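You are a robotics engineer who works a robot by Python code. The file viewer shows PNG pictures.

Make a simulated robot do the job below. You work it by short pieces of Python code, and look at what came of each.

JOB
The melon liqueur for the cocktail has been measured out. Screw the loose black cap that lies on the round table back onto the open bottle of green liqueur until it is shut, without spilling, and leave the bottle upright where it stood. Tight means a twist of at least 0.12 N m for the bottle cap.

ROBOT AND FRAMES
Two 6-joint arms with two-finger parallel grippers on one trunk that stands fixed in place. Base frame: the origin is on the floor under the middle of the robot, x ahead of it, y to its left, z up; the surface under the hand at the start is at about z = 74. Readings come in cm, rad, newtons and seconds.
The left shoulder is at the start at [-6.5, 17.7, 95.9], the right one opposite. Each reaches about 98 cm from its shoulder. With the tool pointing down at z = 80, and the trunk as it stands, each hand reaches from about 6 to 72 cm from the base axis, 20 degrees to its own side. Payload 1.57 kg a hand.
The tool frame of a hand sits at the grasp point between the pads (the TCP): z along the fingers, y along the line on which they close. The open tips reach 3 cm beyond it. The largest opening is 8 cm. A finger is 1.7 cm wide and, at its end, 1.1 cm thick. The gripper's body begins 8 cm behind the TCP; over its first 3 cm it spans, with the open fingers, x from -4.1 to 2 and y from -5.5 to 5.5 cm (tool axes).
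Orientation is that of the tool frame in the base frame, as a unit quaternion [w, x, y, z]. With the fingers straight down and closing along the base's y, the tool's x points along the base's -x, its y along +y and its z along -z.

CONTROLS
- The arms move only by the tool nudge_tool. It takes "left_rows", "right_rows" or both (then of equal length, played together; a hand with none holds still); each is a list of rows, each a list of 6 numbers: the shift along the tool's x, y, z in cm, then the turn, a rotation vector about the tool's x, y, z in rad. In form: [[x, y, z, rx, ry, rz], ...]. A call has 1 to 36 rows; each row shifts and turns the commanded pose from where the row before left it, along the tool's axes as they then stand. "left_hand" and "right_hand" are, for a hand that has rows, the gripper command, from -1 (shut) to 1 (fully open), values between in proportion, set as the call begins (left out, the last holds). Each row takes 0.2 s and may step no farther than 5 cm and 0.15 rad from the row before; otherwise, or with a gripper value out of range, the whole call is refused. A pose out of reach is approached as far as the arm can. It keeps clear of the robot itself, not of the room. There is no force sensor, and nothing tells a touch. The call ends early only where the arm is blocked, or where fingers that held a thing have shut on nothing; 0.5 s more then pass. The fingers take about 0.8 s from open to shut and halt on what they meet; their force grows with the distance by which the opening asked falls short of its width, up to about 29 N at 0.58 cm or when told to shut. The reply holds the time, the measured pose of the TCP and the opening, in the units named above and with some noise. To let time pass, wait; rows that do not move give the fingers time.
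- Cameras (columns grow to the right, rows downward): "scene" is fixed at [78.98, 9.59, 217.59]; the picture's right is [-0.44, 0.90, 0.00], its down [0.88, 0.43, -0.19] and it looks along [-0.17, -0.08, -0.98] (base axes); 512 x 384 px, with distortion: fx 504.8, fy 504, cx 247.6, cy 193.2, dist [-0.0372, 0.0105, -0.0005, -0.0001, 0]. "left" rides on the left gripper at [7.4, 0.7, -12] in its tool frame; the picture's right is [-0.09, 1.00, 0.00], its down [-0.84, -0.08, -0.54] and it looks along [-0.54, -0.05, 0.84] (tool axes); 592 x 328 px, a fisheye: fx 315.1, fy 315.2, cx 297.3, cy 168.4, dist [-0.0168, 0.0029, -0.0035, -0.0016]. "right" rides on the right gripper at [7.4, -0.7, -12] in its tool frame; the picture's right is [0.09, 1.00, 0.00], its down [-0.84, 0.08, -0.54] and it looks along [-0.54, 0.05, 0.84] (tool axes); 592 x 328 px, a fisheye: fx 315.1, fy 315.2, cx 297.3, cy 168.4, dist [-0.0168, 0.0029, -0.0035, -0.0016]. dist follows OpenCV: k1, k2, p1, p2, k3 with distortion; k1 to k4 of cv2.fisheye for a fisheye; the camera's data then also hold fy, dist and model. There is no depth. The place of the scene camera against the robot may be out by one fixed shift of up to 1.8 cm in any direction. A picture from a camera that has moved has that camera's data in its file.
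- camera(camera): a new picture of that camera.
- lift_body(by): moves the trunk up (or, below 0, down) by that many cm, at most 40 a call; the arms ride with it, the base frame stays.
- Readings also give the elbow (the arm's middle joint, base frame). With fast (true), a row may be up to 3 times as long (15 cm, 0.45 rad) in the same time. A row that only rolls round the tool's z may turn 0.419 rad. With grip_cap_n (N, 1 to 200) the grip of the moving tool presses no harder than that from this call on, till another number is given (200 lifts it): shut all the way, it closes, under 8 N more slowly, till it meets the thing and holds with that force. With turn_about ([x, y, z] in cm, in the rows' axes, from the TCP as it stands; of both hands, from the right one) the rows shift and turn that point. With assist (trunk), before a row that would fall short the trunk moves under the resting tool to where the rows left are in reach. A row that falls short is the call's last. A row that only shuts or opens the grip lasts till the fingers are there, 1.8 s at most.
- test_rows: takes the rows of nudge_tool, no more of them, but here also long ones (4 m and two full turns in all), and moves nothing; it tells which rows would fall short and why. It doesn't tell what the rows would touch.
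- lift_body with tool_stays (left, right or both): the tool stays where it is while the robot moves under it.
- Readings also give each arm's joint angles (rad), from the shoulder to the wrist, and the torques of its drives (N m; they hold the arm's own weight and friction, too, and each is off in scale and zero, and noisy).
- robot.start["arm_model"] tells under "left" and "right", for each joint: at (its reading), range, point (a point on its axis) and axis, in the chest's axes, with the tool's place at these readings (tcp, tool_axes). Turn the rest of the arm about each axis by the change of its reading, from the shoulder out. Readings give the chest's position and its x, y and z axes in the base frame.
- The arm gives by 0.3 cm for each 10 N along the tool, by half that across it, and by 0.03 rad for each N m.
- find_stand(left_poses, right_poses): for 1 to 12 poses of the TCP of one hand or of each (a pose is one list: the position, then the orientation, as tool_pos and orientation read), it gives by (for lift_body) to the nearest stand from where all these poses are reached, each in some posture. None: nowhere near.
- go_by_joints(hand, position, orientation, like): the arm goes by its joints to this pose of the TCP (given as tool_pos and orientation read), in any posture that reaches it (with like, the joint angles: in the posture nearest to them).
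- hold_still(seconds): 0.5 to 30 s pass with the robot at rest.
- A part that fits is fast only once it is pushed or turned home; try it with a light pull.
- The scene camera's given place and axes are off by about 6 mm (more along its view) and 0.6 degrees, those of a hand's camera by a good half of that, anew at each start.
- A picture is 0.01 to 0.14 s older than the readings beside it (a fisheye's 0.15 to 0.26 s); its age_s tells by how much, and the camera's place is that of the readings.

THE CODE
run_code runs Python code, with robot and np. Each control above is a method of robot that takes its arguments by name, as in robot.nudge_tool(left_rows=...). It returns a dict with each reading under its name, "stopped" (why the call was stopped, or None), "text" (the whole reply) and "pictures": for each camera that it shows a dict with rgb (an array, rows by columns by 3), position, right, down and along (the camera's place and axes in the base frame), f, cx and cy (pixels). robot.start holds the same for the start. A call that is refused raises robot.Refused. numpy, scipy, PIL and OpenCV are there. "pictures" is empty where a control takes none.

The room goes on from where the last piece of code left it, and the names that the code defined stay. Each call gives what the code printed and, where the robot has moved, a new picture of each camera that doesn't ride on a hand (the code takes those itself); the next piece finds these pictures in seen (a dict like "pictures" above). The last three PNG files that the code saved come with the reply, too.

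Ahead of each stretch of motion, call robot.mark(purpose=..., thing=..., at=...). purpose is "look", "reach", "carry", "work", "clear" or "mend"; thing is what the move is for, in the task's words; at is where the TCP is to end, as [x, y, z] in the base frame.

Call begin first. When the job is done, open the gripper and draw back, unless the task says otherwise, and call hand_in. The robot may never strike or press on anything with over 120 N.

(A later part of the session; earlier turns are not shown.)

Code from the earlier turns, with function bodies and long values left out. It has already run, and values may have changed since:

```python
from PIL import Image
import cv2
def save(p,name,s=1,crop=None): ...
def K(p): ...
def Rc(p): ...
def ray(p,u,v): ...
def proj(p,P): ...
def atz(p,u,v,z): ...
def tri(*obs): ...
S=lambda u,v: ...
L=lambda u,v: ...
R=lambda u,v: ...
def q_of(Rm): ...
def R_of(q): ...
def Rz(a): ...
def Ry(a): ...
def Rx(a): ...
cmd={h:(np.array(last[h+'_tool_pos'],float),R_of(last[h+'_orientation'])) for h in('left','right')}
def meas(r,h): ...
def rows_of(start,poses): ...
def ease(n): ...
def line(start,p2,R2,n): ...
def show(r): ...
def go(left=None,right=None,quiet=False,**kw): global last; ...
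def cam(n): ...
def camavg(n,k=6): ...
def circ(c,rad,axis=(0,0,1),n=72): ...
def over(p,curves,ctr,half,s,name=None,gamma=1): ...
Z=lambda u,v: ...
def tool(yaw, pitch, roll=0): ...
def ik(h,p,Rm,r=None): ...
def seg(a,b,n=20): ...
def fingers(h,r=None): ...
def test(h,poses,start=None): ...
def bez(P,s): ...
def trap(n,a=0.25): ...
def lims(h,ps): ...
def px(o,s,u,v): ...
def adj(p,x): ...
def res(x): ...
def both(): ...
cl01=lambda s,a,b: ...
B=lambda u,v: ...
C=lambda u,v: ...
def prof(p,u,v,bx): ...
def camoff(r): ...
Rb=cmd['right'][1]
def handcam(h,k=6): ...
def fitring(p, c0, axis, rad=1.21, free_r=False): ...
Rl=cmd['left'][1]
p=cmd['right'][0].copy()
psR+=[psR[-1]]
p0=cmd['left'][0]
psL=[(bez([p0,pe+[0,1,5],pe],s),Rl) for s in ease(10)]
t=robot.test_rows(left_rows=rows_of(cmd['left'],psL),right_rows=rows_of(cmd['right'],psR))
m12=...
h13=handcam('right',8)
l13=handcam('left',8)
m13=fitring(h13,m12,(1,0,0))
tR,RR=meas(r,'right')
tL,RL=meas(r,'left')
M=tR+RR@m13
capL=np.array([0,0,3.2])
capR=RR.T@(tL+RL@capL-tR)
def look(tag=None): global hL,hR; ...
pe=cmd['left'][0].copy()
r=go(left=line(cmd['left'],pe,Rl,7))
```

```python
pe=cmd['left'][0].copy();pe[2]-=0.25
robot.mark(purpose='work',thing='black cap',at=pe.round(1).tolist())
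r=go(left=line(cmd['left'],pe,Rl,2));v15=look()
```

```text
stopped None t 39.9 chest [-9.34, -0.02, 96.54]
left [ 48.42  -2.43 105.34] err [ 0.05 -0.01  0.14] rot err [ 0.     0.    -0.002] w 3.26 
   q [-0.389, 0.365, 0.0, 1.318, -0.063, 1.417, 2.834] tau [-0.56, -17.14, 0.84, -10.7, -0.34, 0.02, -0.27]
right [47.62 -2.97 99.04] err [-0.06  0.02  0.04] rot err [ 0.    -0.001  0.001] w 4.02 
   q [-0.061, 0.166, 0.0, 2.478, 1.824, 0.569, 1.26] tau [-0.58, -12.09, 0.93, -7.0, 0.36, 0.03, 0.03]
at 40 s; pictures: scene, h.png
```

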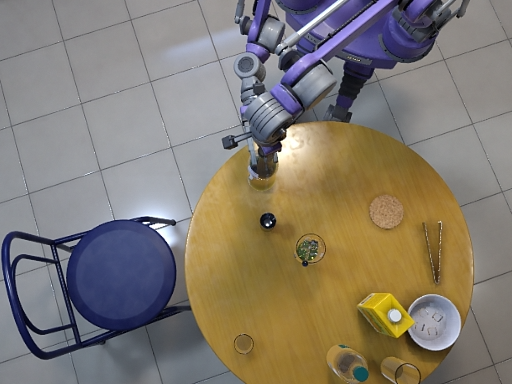

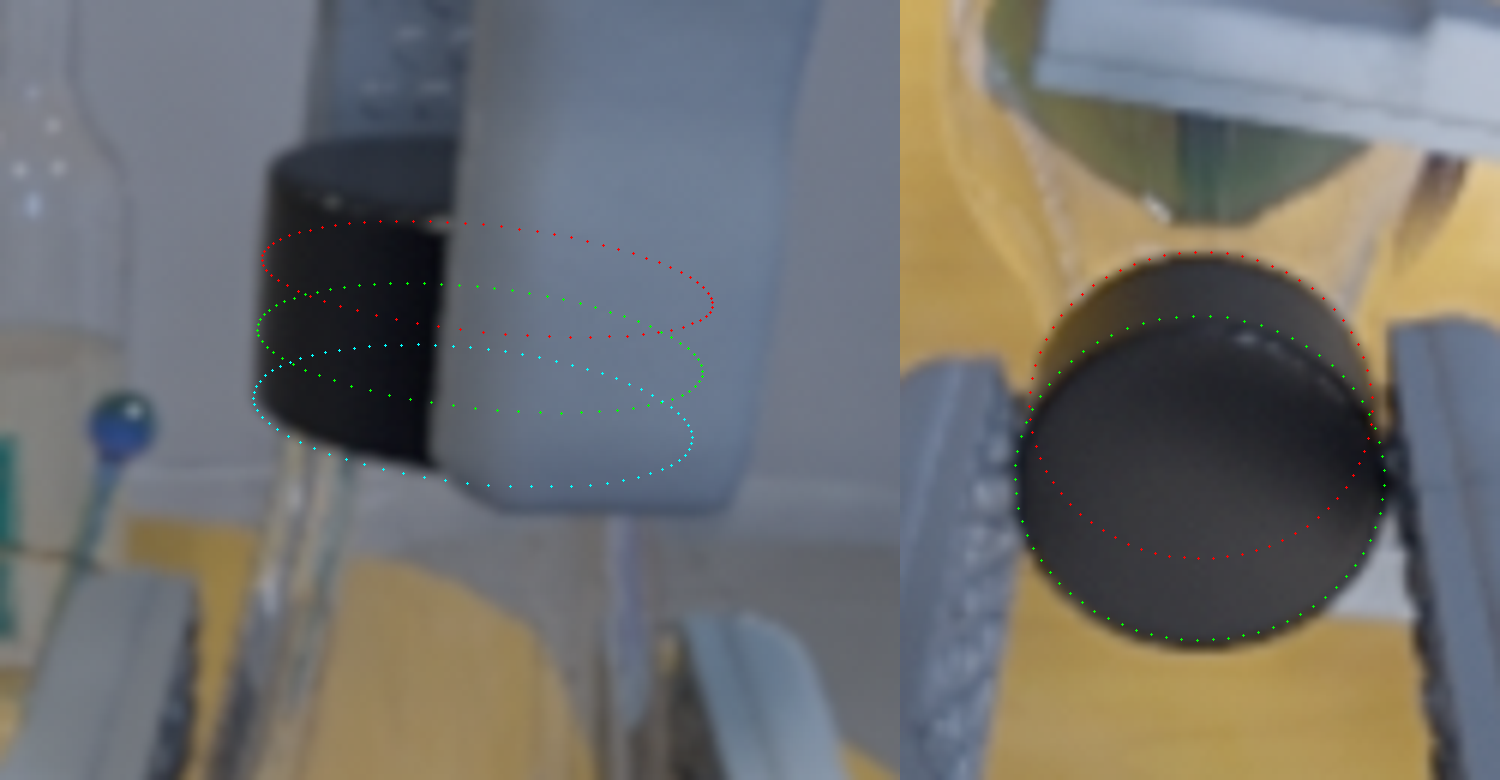

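```python
def screw(ang,dz,n,dz0=0):
    p,Rm=cmd['left'];ps=[]
    for i in range(1,n+1):
        ps.append((p-[0,0,dz*i/n+dz0*min(1,i/3)],Rm@Rz(ang*i/n)))
    return ps
ps=screw(195,0.18,24,0.2)
t=test('left',ps)
robot.mark(purpose='work',thing='black cap',at=ps[-1][0].round(1).tolist())
r=go(left=ps);v16=look();save(hR,'r.png',2)
```

```text
every row is in reach
stopped None t 45.1 chest [-9.37, -0.02, 96.53]
left [ 48.38  -2.48 105.2 ] err [ 0.01 -0.06  0.38] rot err [0.001 0.002 0.001] w 3.26 
   q [-0.389, 0.368, 0.0, 1.323, -0.063, 1.424, -0.564] tau [0.17, -16.74, 1.1, -8.23, 0.0, -0.58, -0.27]
right [47.62 -2.97 99.04] err [-0.06  0.02  0.04] rot err [ 0.001 -0.003 -0.005] w 4.02 
   q [-0.061, 0.166, 0.0, 2.478, 1.824, 0.569, 1.262] tau [-1.23, -13.48, 0.39, -6.92, 0.57, 0.32, 0.01]
at 45 s; pictures: scene, h.png, r.png
```

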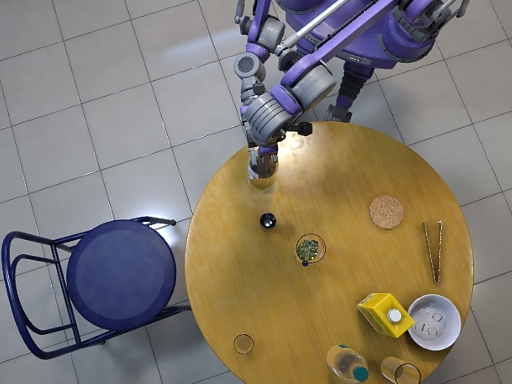

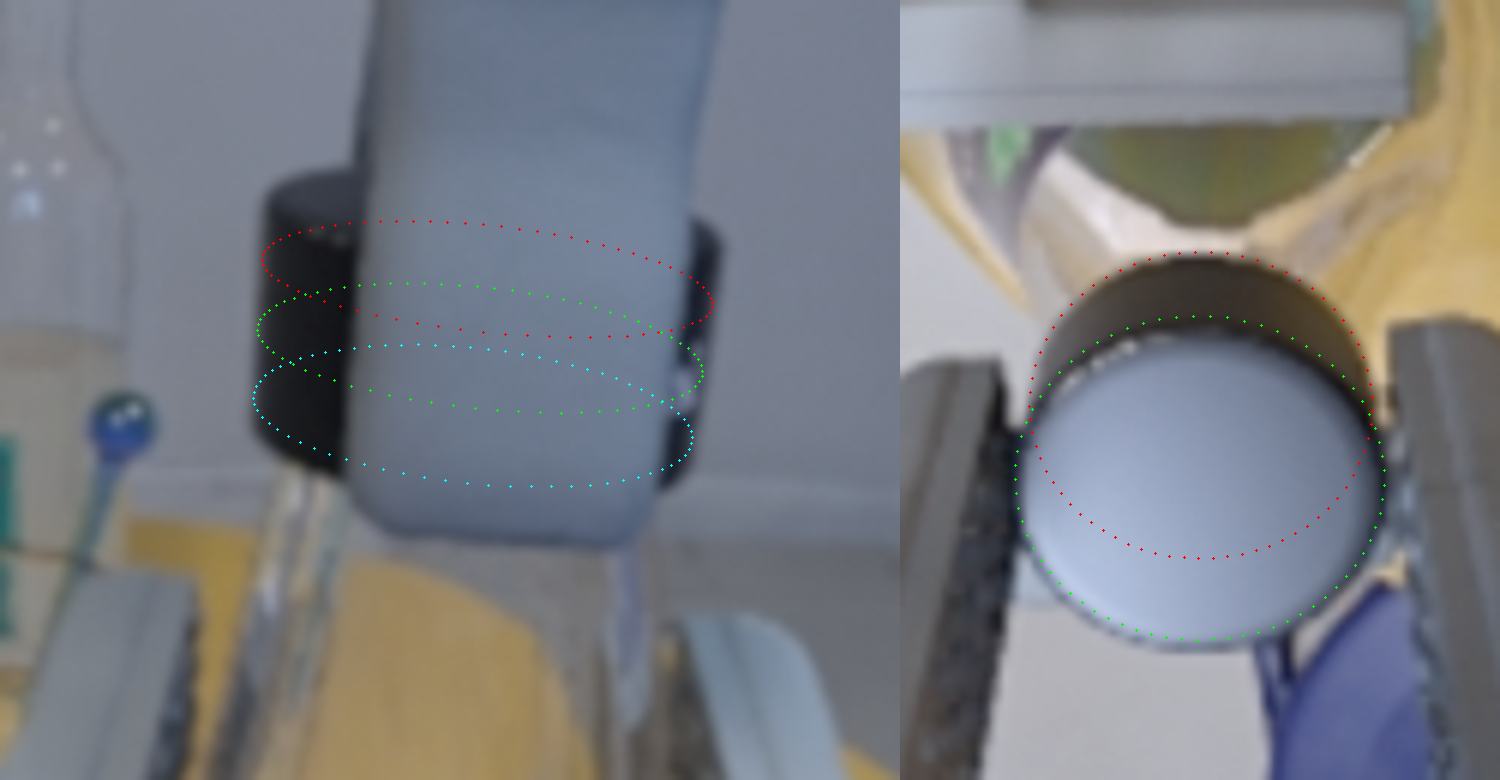

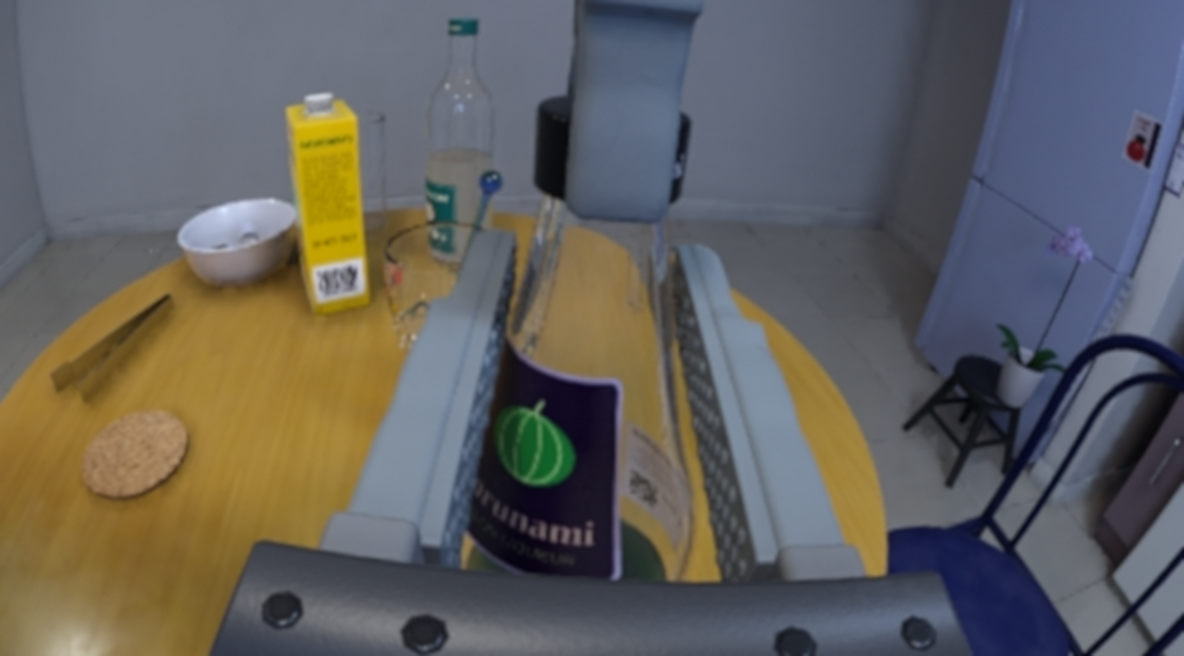

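```python
tot=195
robot.mark(purpose='work',thing='black cap',at=(cmd['left'][0]-[0,0,.1]).round(1).tolist())
for ang,n in((64,8),(24,3),(24,3),(21,3)):
    r=go(left=screw(ang,0.25*ang/360,n),quiet=True);tot+=ang
    print(tot,r['left_tool_pos'],r['left_joint angles'][6],r['left_joint torques'],r['left_gripper_width'],r['right_joint torques'][4:])
    if r['stopped'] or abs(r['left_joint torques'][6]+.26)>.18: break
v17=look();save(hR,'r.png',2)
```

```text
259 [48.39, -2.42, 105.11] -1.679 [-0.41, -17.82, 0.21, -7.95, 0.19, -0.3, -0.3] 3.26 [0.65, 0.03, -0.03]
283 [48.38, -2.42, 105.09] -2.1 [0.05, -17.3, 0.54, -8.34, -0.08, 0.23, -0.28] 3.26 [0.44, 0.07, -0.06]
307 [48.39, -2.43, 105.06] -2.519 [0.89, -16.7, 0.69, -8.42, -0.49, -0.1, -0.25] 3.26 [0.57, 0.09, 0.04]
328 [48.39, -2.37, 105.02] -2.889 [0.94, -16.48, 0.48, -8.67, -0.51, -0.05, -0.25] 3.26 [0.61, 0.13, -0.02]
at 50 s; pictures: scene, h.png, r.png
```

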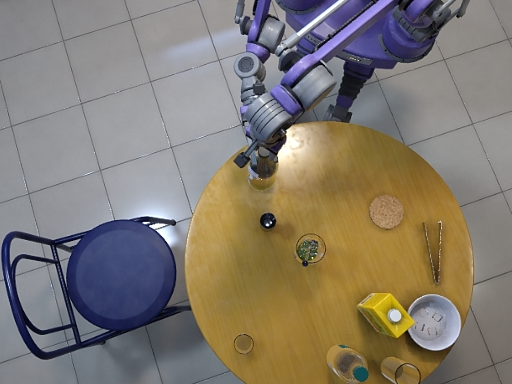

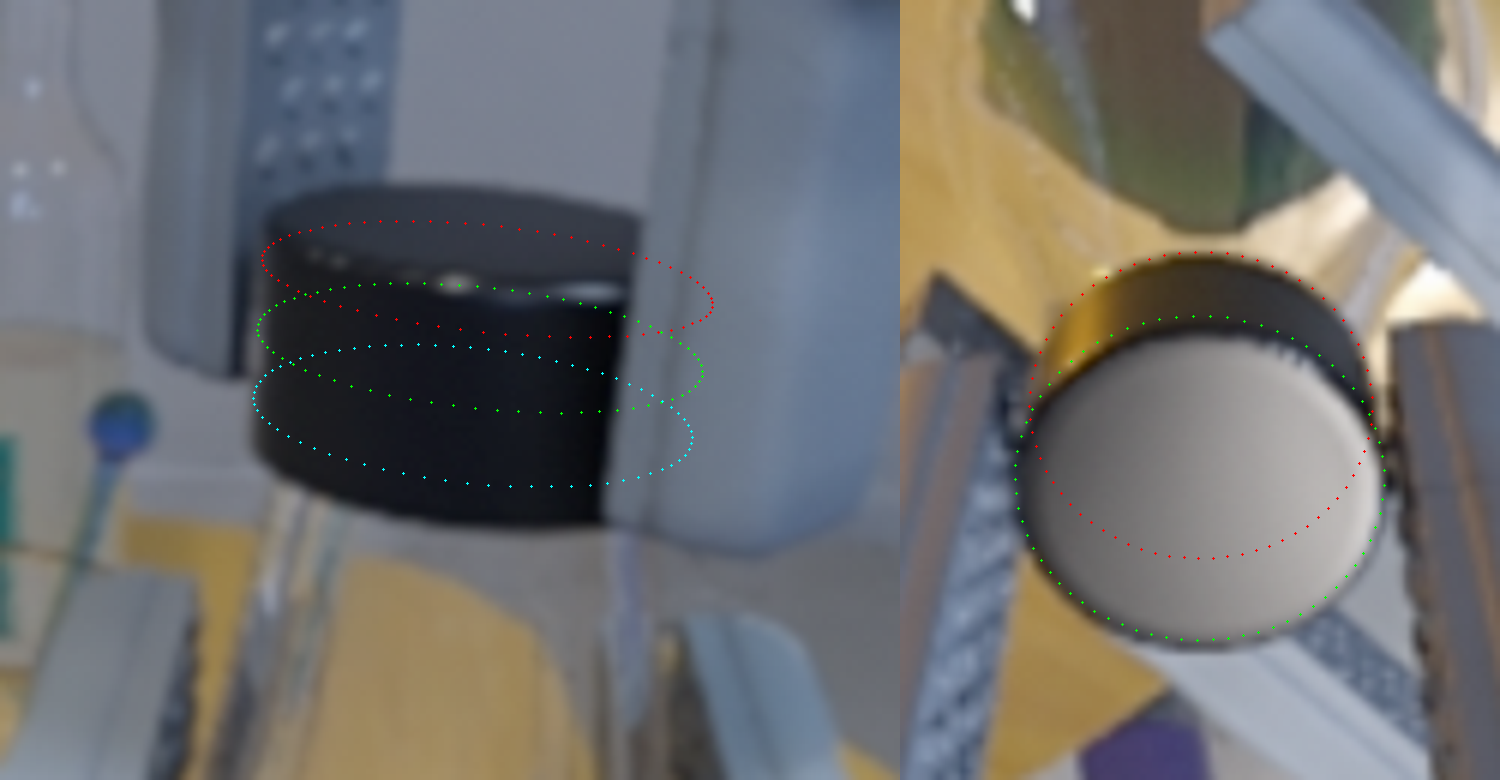

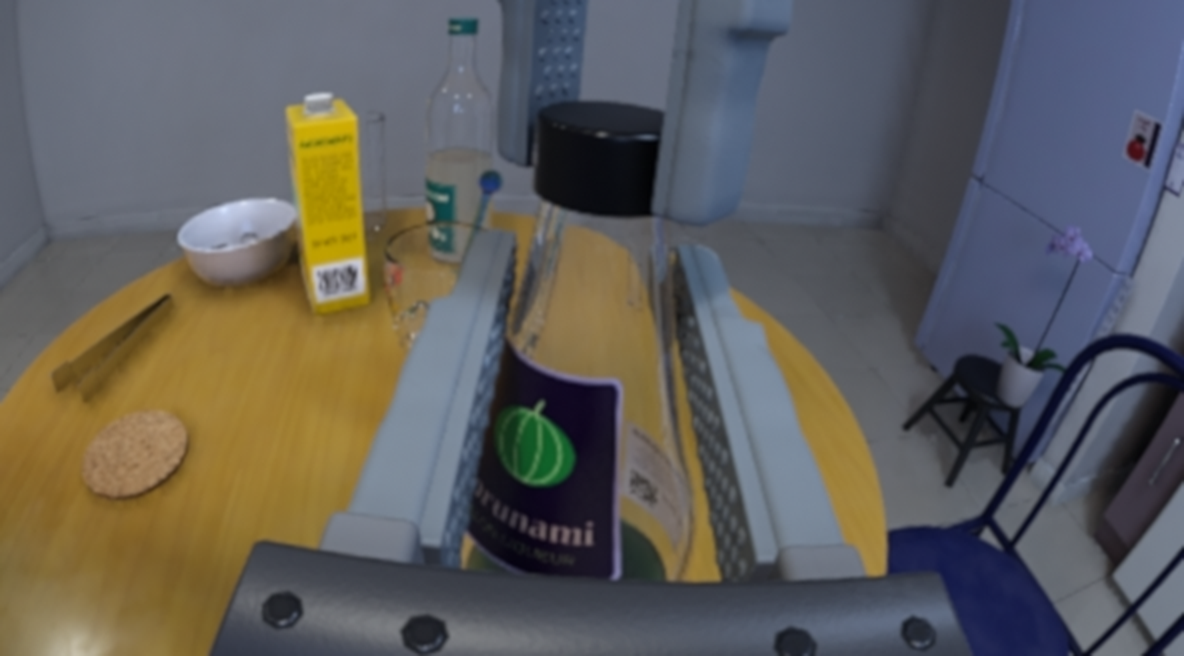

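```python
p,Rm=cmd['left'];p=p+[0,0,0.22]
ps=[(p,Rm)]*3+[(p,Rm@Rz(-230*s)) for s in trap(13,.2)]
lims('left',ps)
robot.mark(purpose='work',thing='black cap',at=p.round(1).tolist())
r=go(left=ps,left_hand=0.3);v18=look('a')
r=go(left=[cmd['left']],left_hand=-1);v19=look('b')
```

```text
left 16 max step 0.22 0.386
stopped None t 53.2 chest [-9.33, -0.02, 96.53]
left [ 48.37  -2.49 105.05] err [ 0.    -0.07   0.102] rot err [-0.003  0.001  0.005] w 5.17 
   q [-0.387, 0.363, 0.0, 1.332, -0.059, 1.417, 1.127] tau [-0.72, -19.4, 0.5, -11.29, -0.27, -0.23, -0.32]
right [47.61 -2.97 99.04] err [-0.07  0.02  0.04] rot err [ 0.    -0.001 -0.002] w 4.01 
   q [-0.061, 0.164, 0.0, 2.478, 1.824, 0.569, 1.26] tau [0.07, -12.04, 0.13, -7.54, 0.37, -0.09, 0.13]
stopped None t 54.3 chest [-9.33, -0.01, 96.53]
left [ 48.35  -2.48 105.06] err [-0.02  -0.06   0.112] rot err [-0.002 -0.001  0.005] w 3.26 
   q [-0.387, 0.363, 0.0, 1.332, -0.059, 1.417, 1.127] tau [-0.25, -18.18, 0.63, -11.67, -0.02, -0.07, -0.28]
right [47.62 -2.97 99.04] err [-0.06  0.02  0.04] rot err [ 0.    -0.001 -0.002] w 4.01 
   q [-0.059, 0.164, 0.0, 2.478, 1.824, 0.569, 1.26] tau [-0.23, -12.31, 0.27, -7.35, 0.47, 0.01, -0.03]
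at 54 s; pictures: scene, a.png, b.png
```

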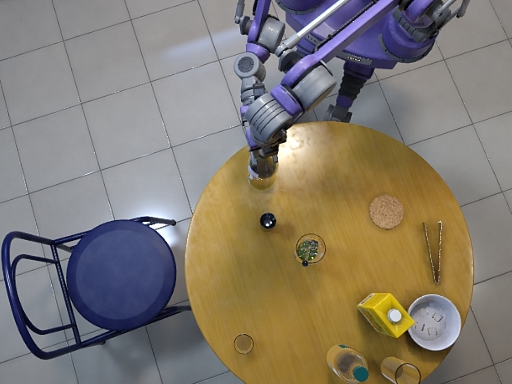

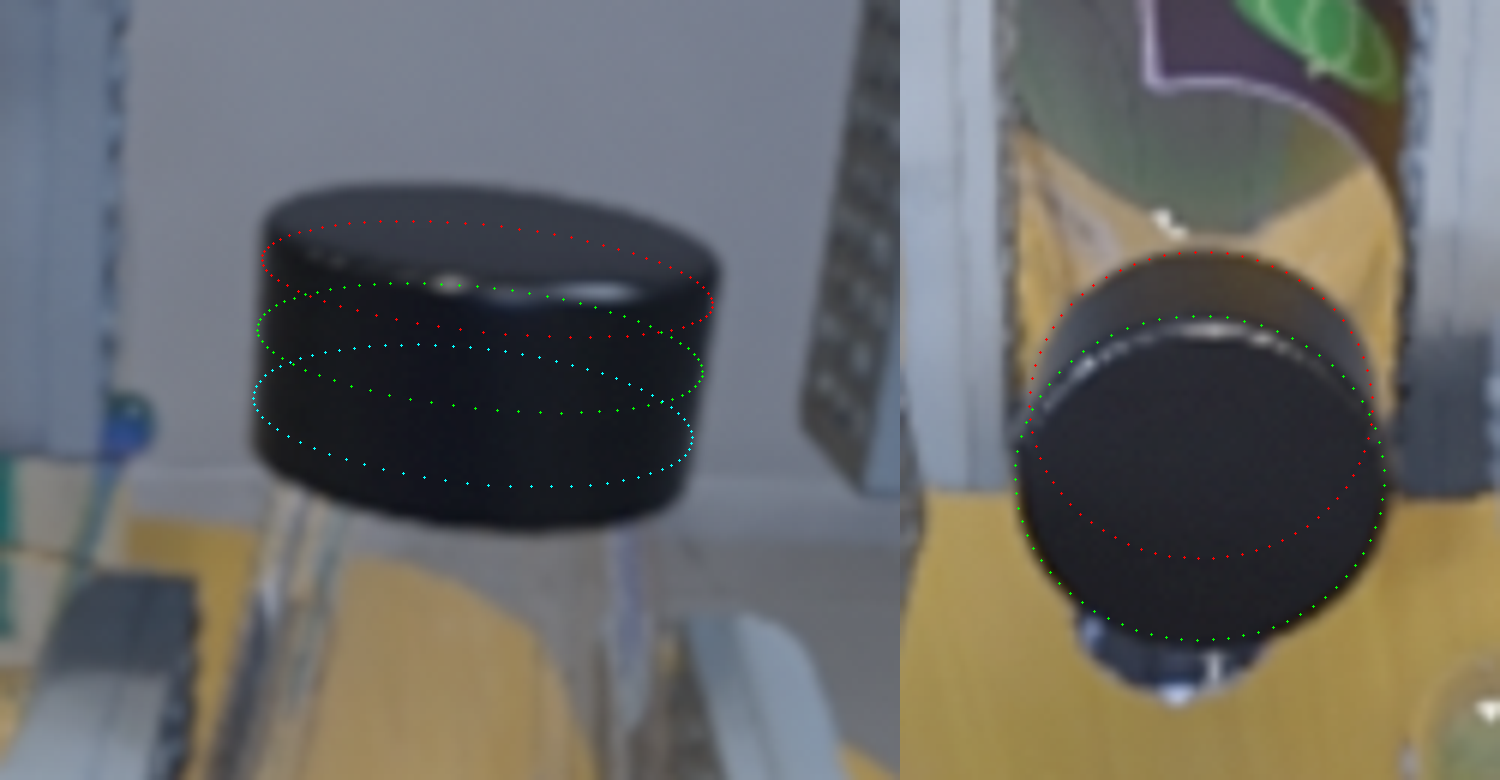

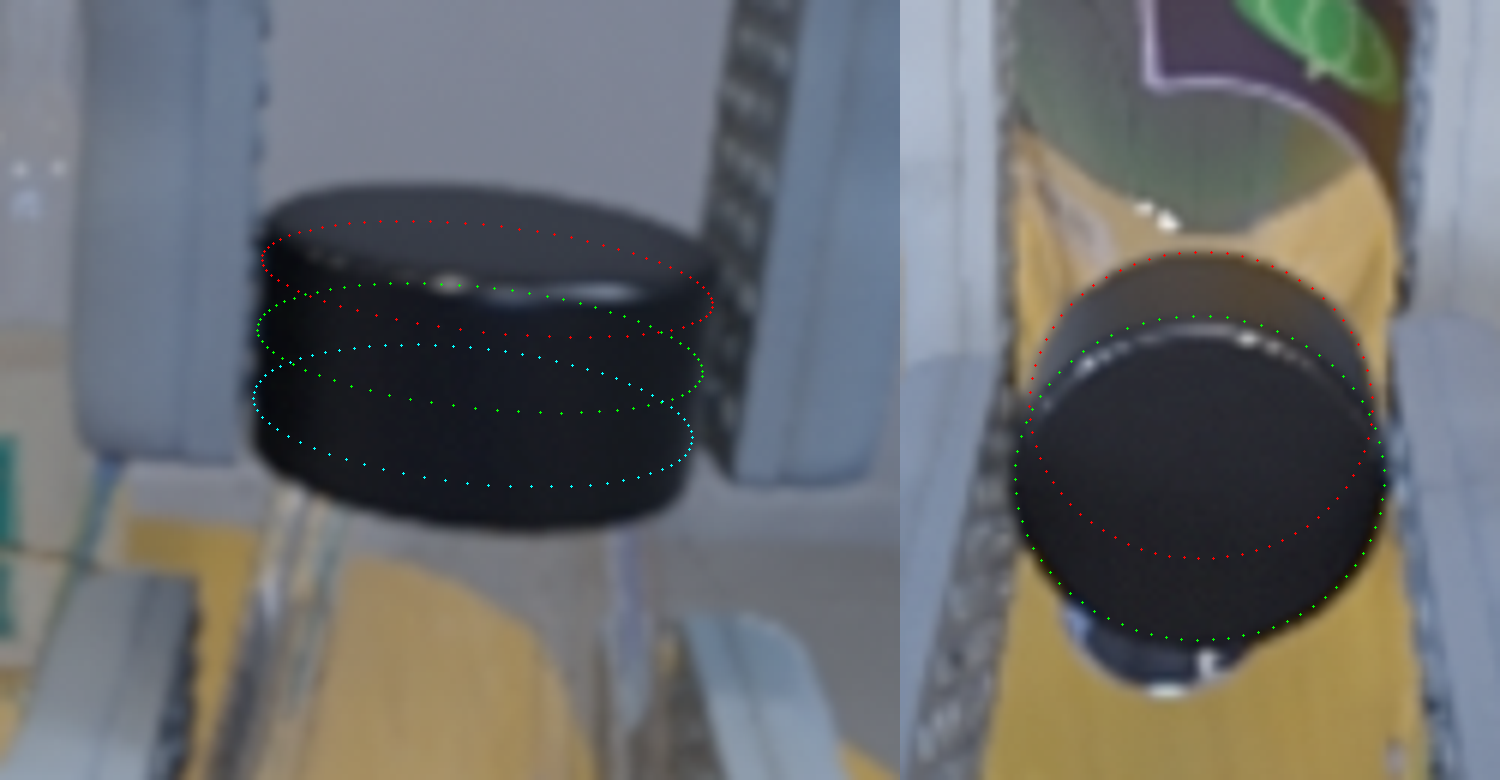

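```python
def label_u(p):
    g=p['rgb'][205:260,285:330].astype(float).mean((0,2));return 285+int(np.argmax(np.diff(g)))
u0=label_u(hR);print(u0)
robot.mark(purpose='work',thing='black cap',at=(cmd['left'][0]-[0,0,.2]).round(1).tolist())
for i in range(9):
    r=go(left=screw(24,0.35*24/360,3,0.1 if i==0 else 0),quiet=True);tot+=24
    u=label_u(cam('right'))
    print(tot,r['left_tool_pos'],r['left_joint angles'][6],r['left_joint torques'],r['left_gripper_width'],r['right_joint torques'][4:],u)
    if r['stopped'] or abs(r['left_joint torques'][6]+.27)>.13 or abs(u-u0)>2: break
v20=look();save(hR,'r.png',2)
```

```text
307
352 [48.37, -2.48, 105.03] 0.712 [0.51, -17.95, 0.57, -10.74, -0.62, -0.35, -0.47] 3.26 [0.52, -0.05, -0.05] 307
at 55 s; pictures: scene, h.png, r.png
```

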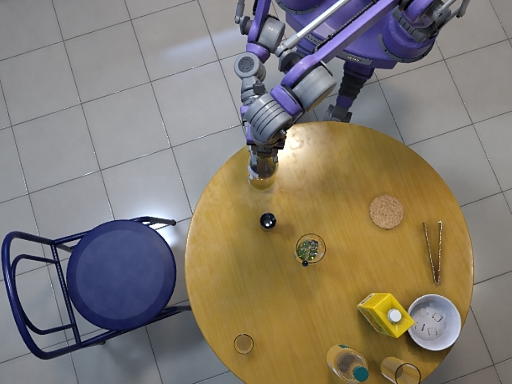

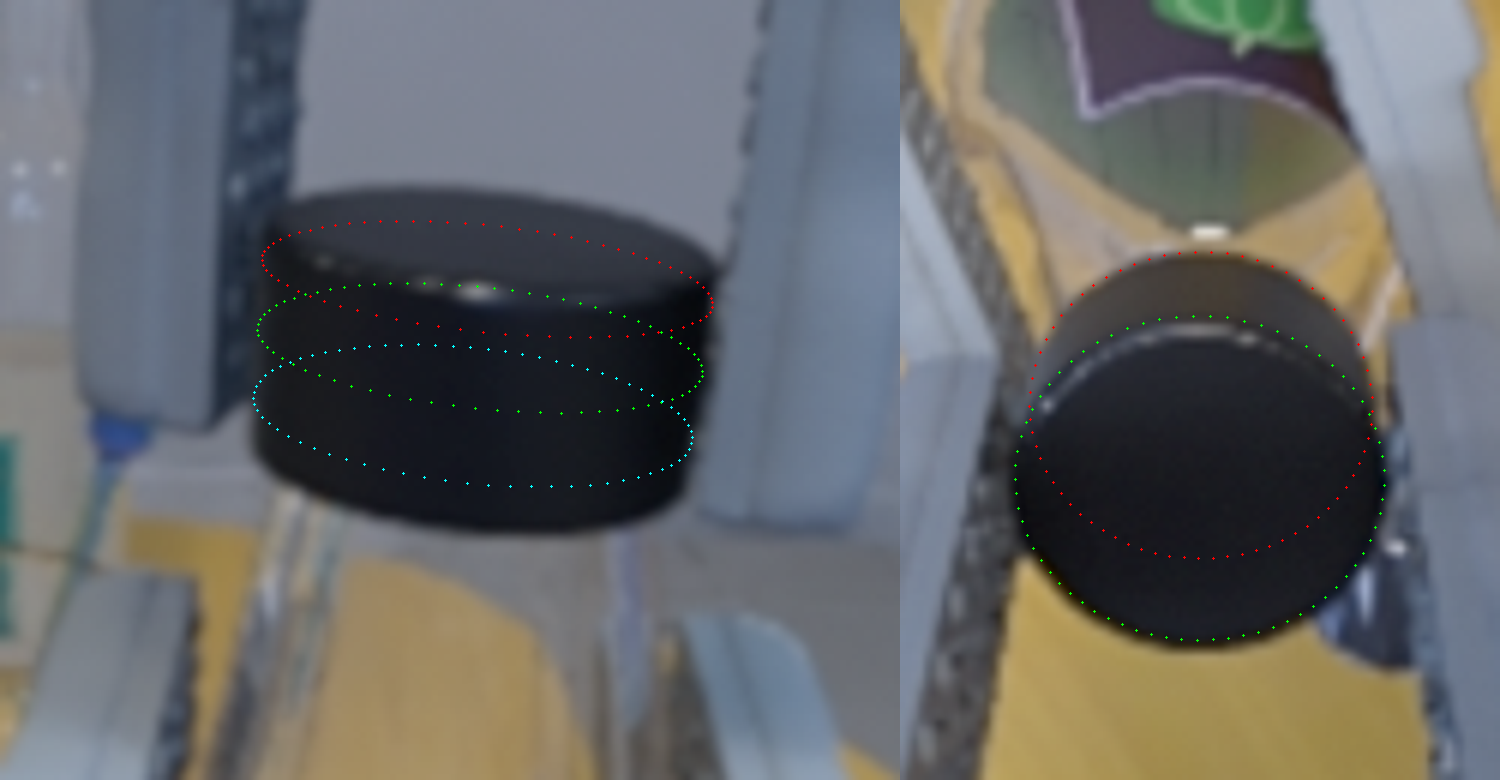

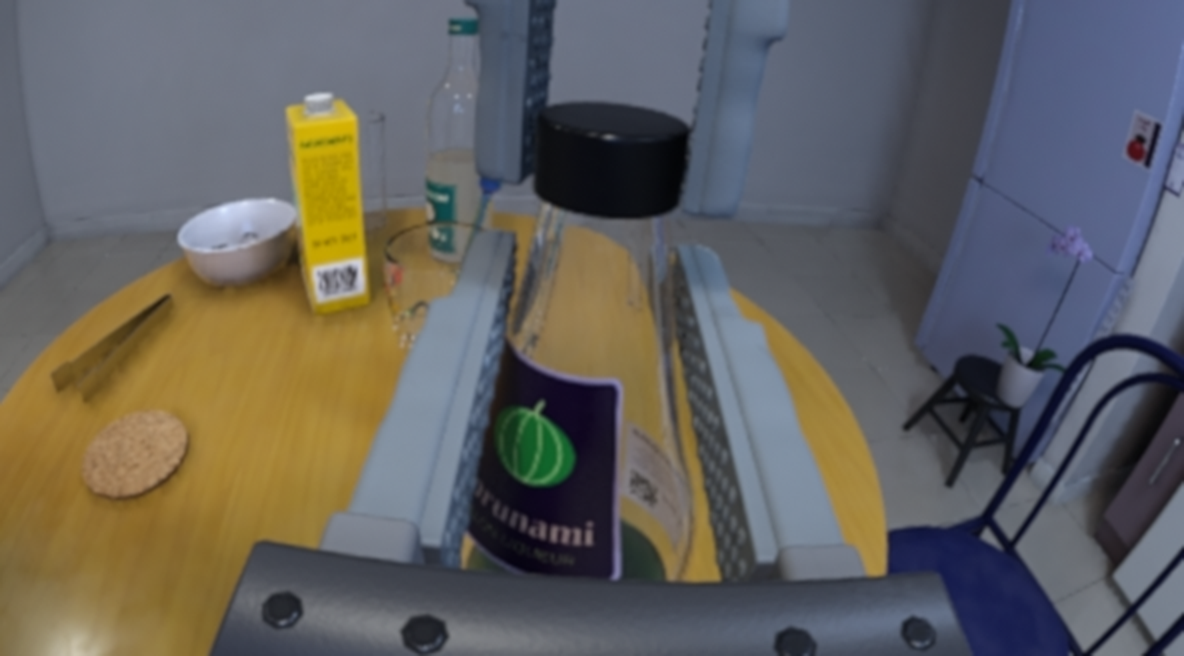

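```python
r=go(left=screw(8,0,2));tot+=8
print(label_u(cam('right')))
r=robot.hold_still(seconds=0.5);last=r;print(r['left_joint torques'])
v21=look();save(hR,'r.png',2)
```

```text
stopped None t 56.0 chest [-9.34, -0.02, 96.53]
left [ 48.36  -2.48 105.02] err [-0.01  -0.06   0.196] rot err [-0.002  0.002  0.01 ] w 3.26 
   q [-0.387, 0.365, 0.0, 1.332, -0.059, 1.419, 0.576] tau [-0.26, -18.52, 0.42, -10.59, -0.32, 0.06, -0.45]
right [47.61 -2.96 99.04] err [-0.07  0.03  0.04] rot err [ 0.    -0.001 -0.008] w 4.01 
   q [-0.061, 0.164, 0.0, 2.478, 1.826, 0.565, 1.258] tau [0.26, -12.09, 0.59, -7.55, 0.38, 0.04, 0.07]
307
[-0.04, -18.22, 0.65, -10.4, -0.28, 0.06, -0.43]
at 57 s; pictures: scene, h.png, r.png
```

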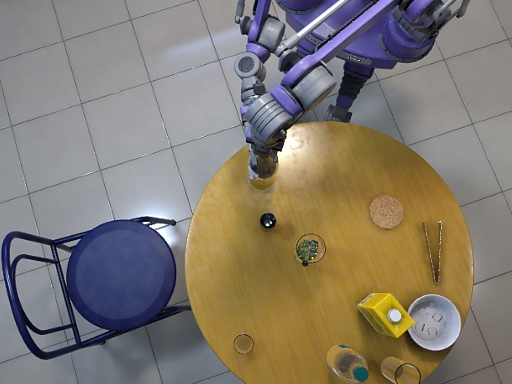

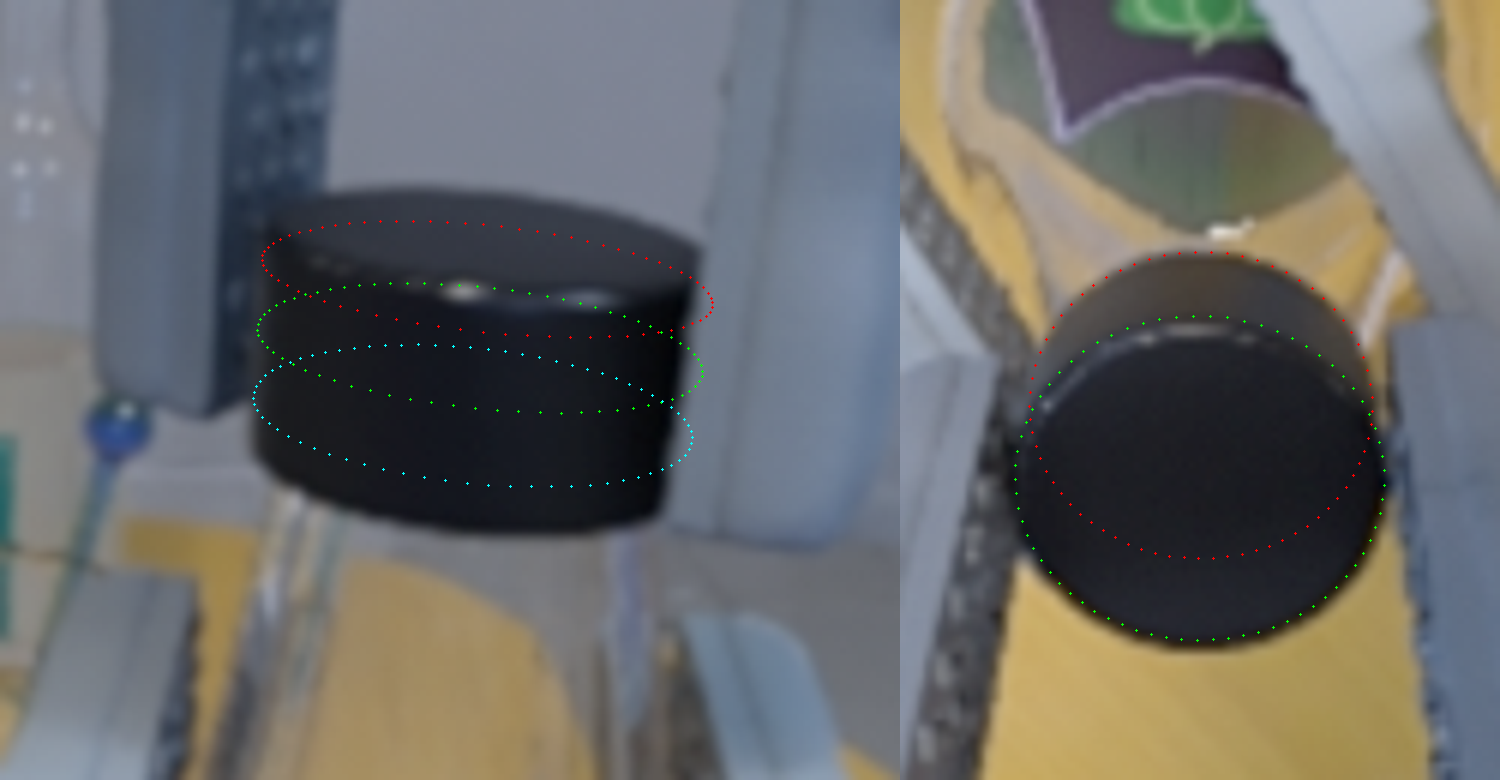

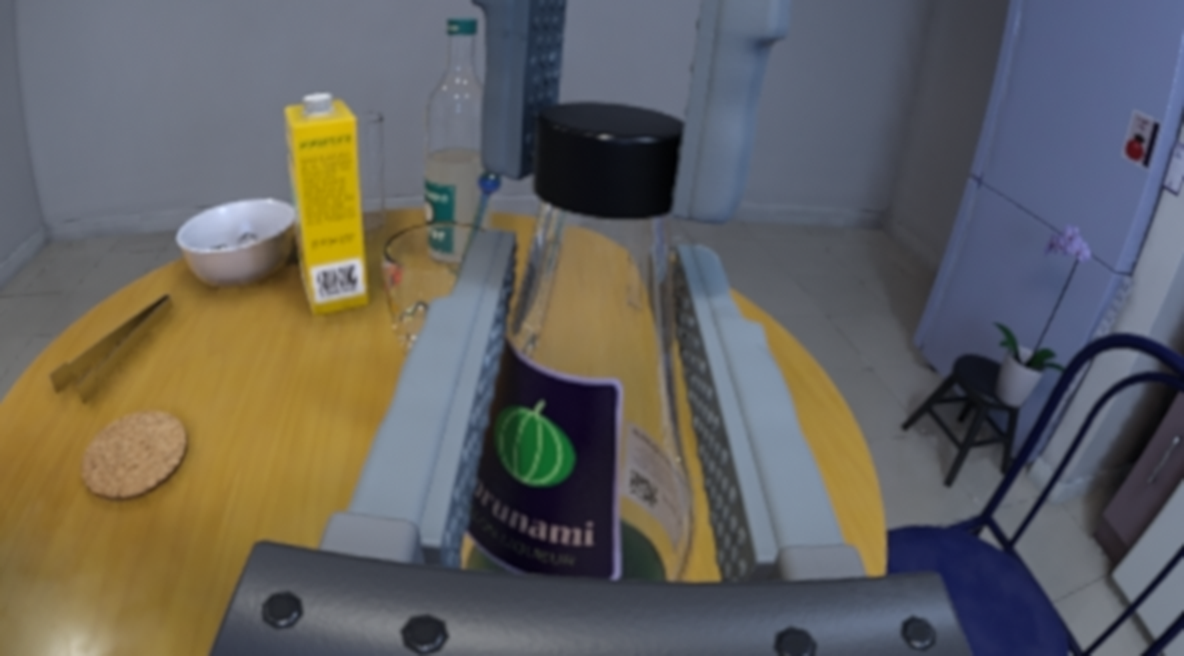

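```python
def edges(p):
    g=p['rgb'].astype(float).mean(2)
    def e(u0,u1,v0,v1):
        c=g[v0:v1,u0:u1].mean(1);d=np.abs(np.diff(c));k=np.argmax(d);a,b=max(0,k-3),k+4;w=d[a:b]**2;return v0+.5+(np.arange(len(d))[a:b]*w).sum()/w.sum()
    return np.array([e(296,310,45,58),e(296,312,100,115)])
def shift(a,b,box):
    x0,y0,x1,y1=box;A=a['rgb'][y0:y1,x0:x1].mean(2).astype(np.float32);Bm=b['rgb'][y0:y1,x0:x1].mean(2).astype(np.float32)
    w=np.eye(2,3,dtype=np.float32);cv2.findTransformECC(A,Bm,w,cv2.MOTION_TRANSLATION,(3,100,1e-6),None,1);return w[:,2]
for v in(v17,v18,v19,v20,v21): print(edges(v[0]),shift(v18[0],v[0],(248,192,316,270)))
Image.fromarray(np.hstack([over(v[1],[],(294,135),(45,45),6,gamma=.45) for v in(v19,v20,v21)])).save('h.png')
```

```text
[ 50.34  107.801] [ 0.    -0.024]
[ 50.312 108.004] [-0. -0.]
[ 50.31 108.04] [ 0.    -0.006]
[ 50.92  108.643] [-0.003  0.002]
[ 51.173 108.818] [-0.025  0.006]
at 57 s; pictures: h.png
```

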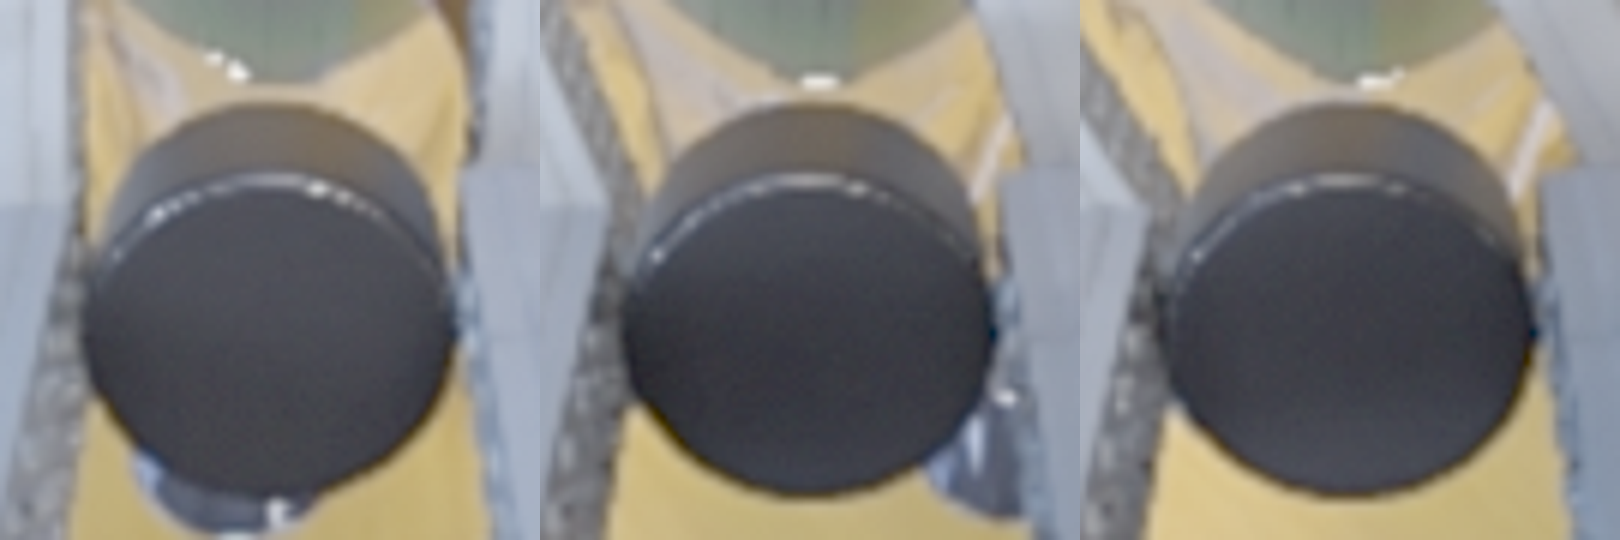

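```python
robot.mark(purpose='work',thing='black cap',at=cmd['left'][0].round(1).tolist())
e0=edges(v21[0]).mean()
for i in range(6):
    r=go(left=screw(15,0.012,2),quiet=True);tot+=15
    h=handcam('right',4);e=edges(h);sh=shift(v18[0],h,(248,192,316,270))
    print(tot,r['left_joint angles'][6],r['left_joint torques'],r['left_gripper_width'],e,sh)
    adv=e.mean()-e0;e0=e.mean()
    if r['stopped'] or abs(r['left_joint torques'][6]+.27)>.3 or abs(sh[0])>1.5 or adv<0.15: break
v22=look();save(hR,'r.png',2)
```

```text
375 0.33 [-0.69, -18.38, 0.4, -10.27, -0.48, 0.02, -1.06] 3.22 [ 51.409 109.008] [-0.396  0.001]
at 57 s; pictures: scene, h.png, r.png
```

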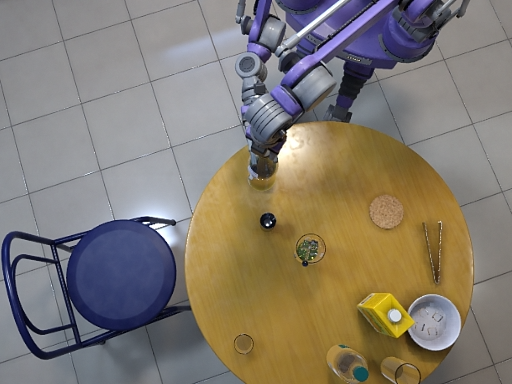

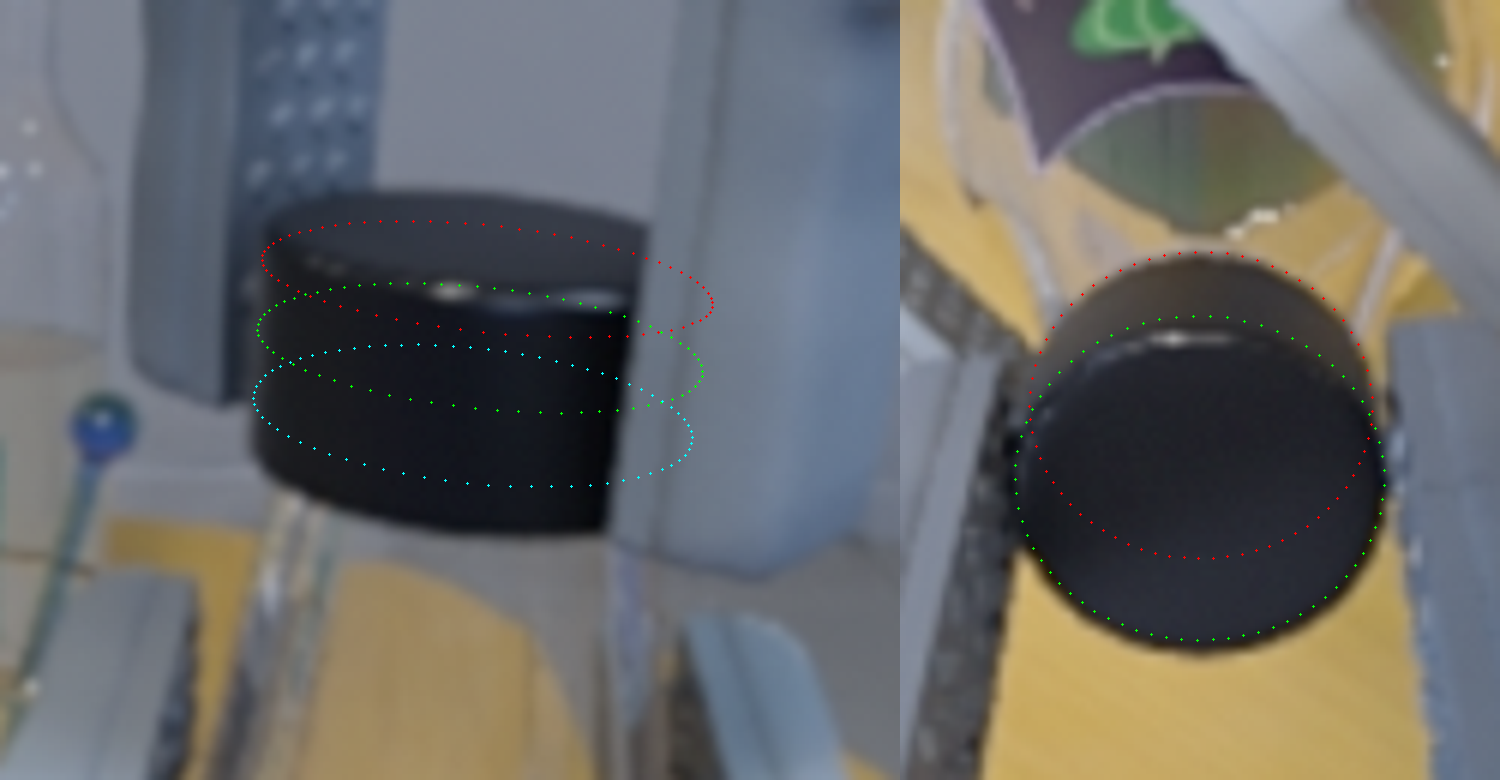

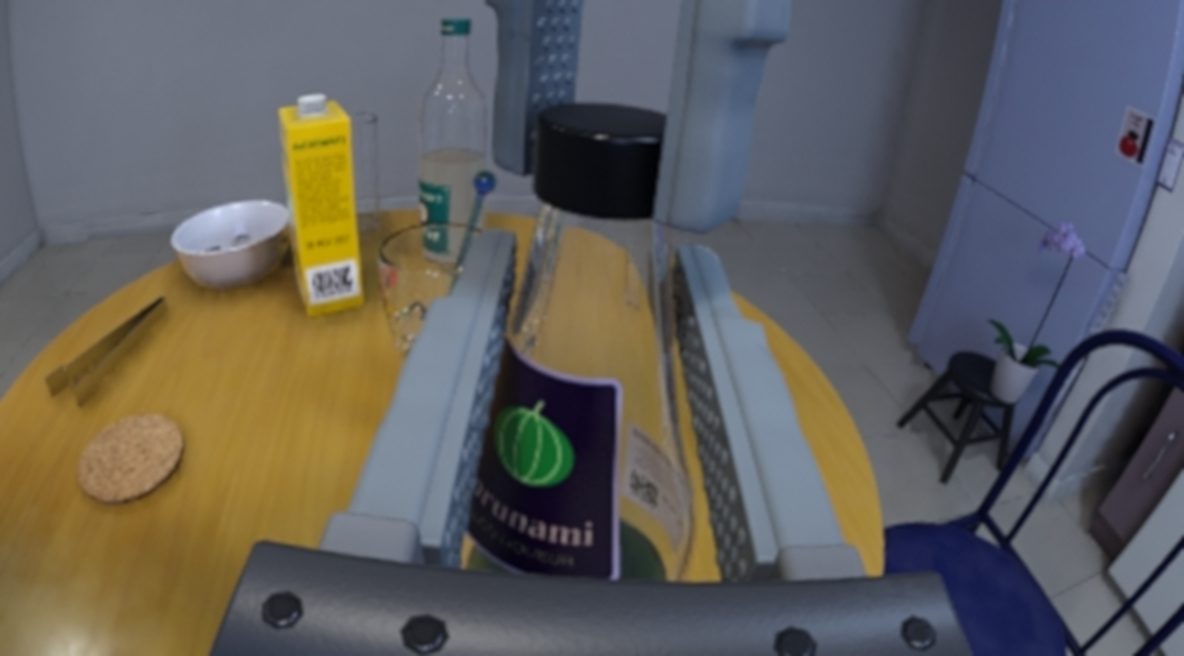

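```python
p0,Rm=cmd['left'];pe=np.array([42,14,117.])
ps=[(p0+[0,0,.1],Rm)]*3+[(bez([p0+[0,0,.1],p0+[0,0,11],pe],s),Rm) for s in ease(11)]
lims('left',ps);t=test('left',ps)
robot.mark(purpose='clear',thing='black cap',at=pe.tolist())
r=go(left=ps,left_hand=0.6)
h=handcam('right',4);print(edges(h),shift(v18[0],h,(248,192,316,270)));save(h,'a.png',2)
p=cmd['right'][0].copy();p[2]=102.35
robot.mark(purpose='reach',thing='bottle of green liqueur',at=p.round(1).tolist())
r=go(right=[cmd['right']]*2+line(cmd['right'],p,Rb,5),right_hand=0.35)
h23=handcam('right',4);save(h23,'r.png',2)
```

```text
left 14 max step 3.26 0.0
every row is in reach
stopped None t 60.6 chest [-9.33, -0.01, 96.53]
left [ 42.    14.02 116.91] err [ 0.    0.02 -0.09] rot err [-0.004  0.002 -0.003] w 6.4 
   q [-0.086, 0.11, 0.0, 1.035, -0.009, 1.408, -0.003] tau [0.53, -14.12, 0.89, -10.68, -0.24, 0.02, -0.15]
right [47.63 -2.96 99.06] err [-0.05  0.03  0.06] rot err [ 0.002 -0.001 -0.003] w 4.01 
   q [-0.061, 0.164, 0.0, 2.477, 1.824, 0.569, 1.262] tau [-0.67, -12.49, 0.15, -6.57, 0.36, -0.13, -0.03]
[ 51.422 109.073] [-0.46   0.034]
stopped None t 62.6 chest [-9.32, -0.02, 96.54]
left [ 42.03  13.97 116.9 ] err [ 0.03 -0.03 -0.1 ] rot err [-0.002  0.    -0.001] w 6.4 
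   q [-0.087, 0.112, 0.0, 1.035, -0.01, 1.408, -0.002] tau [0.61, -14.19, 0.31, -10.55, -0.19, -0.07, -0.25]
right [ 47.45  -3.06 102.33] err [-0.23 -0.07 -0.02] rot err [ 0.    -0.001 -0.002] w 5.41 
   q [-0.059, 0.052, 0.0, 2.344, 1.822, 0.571, 1.264] tau [-0.16, -11.36, 0.37, -8.12, 0.48, 0.19, -0.01]
at 63 s; pictures: scene, a.png, r.png
```

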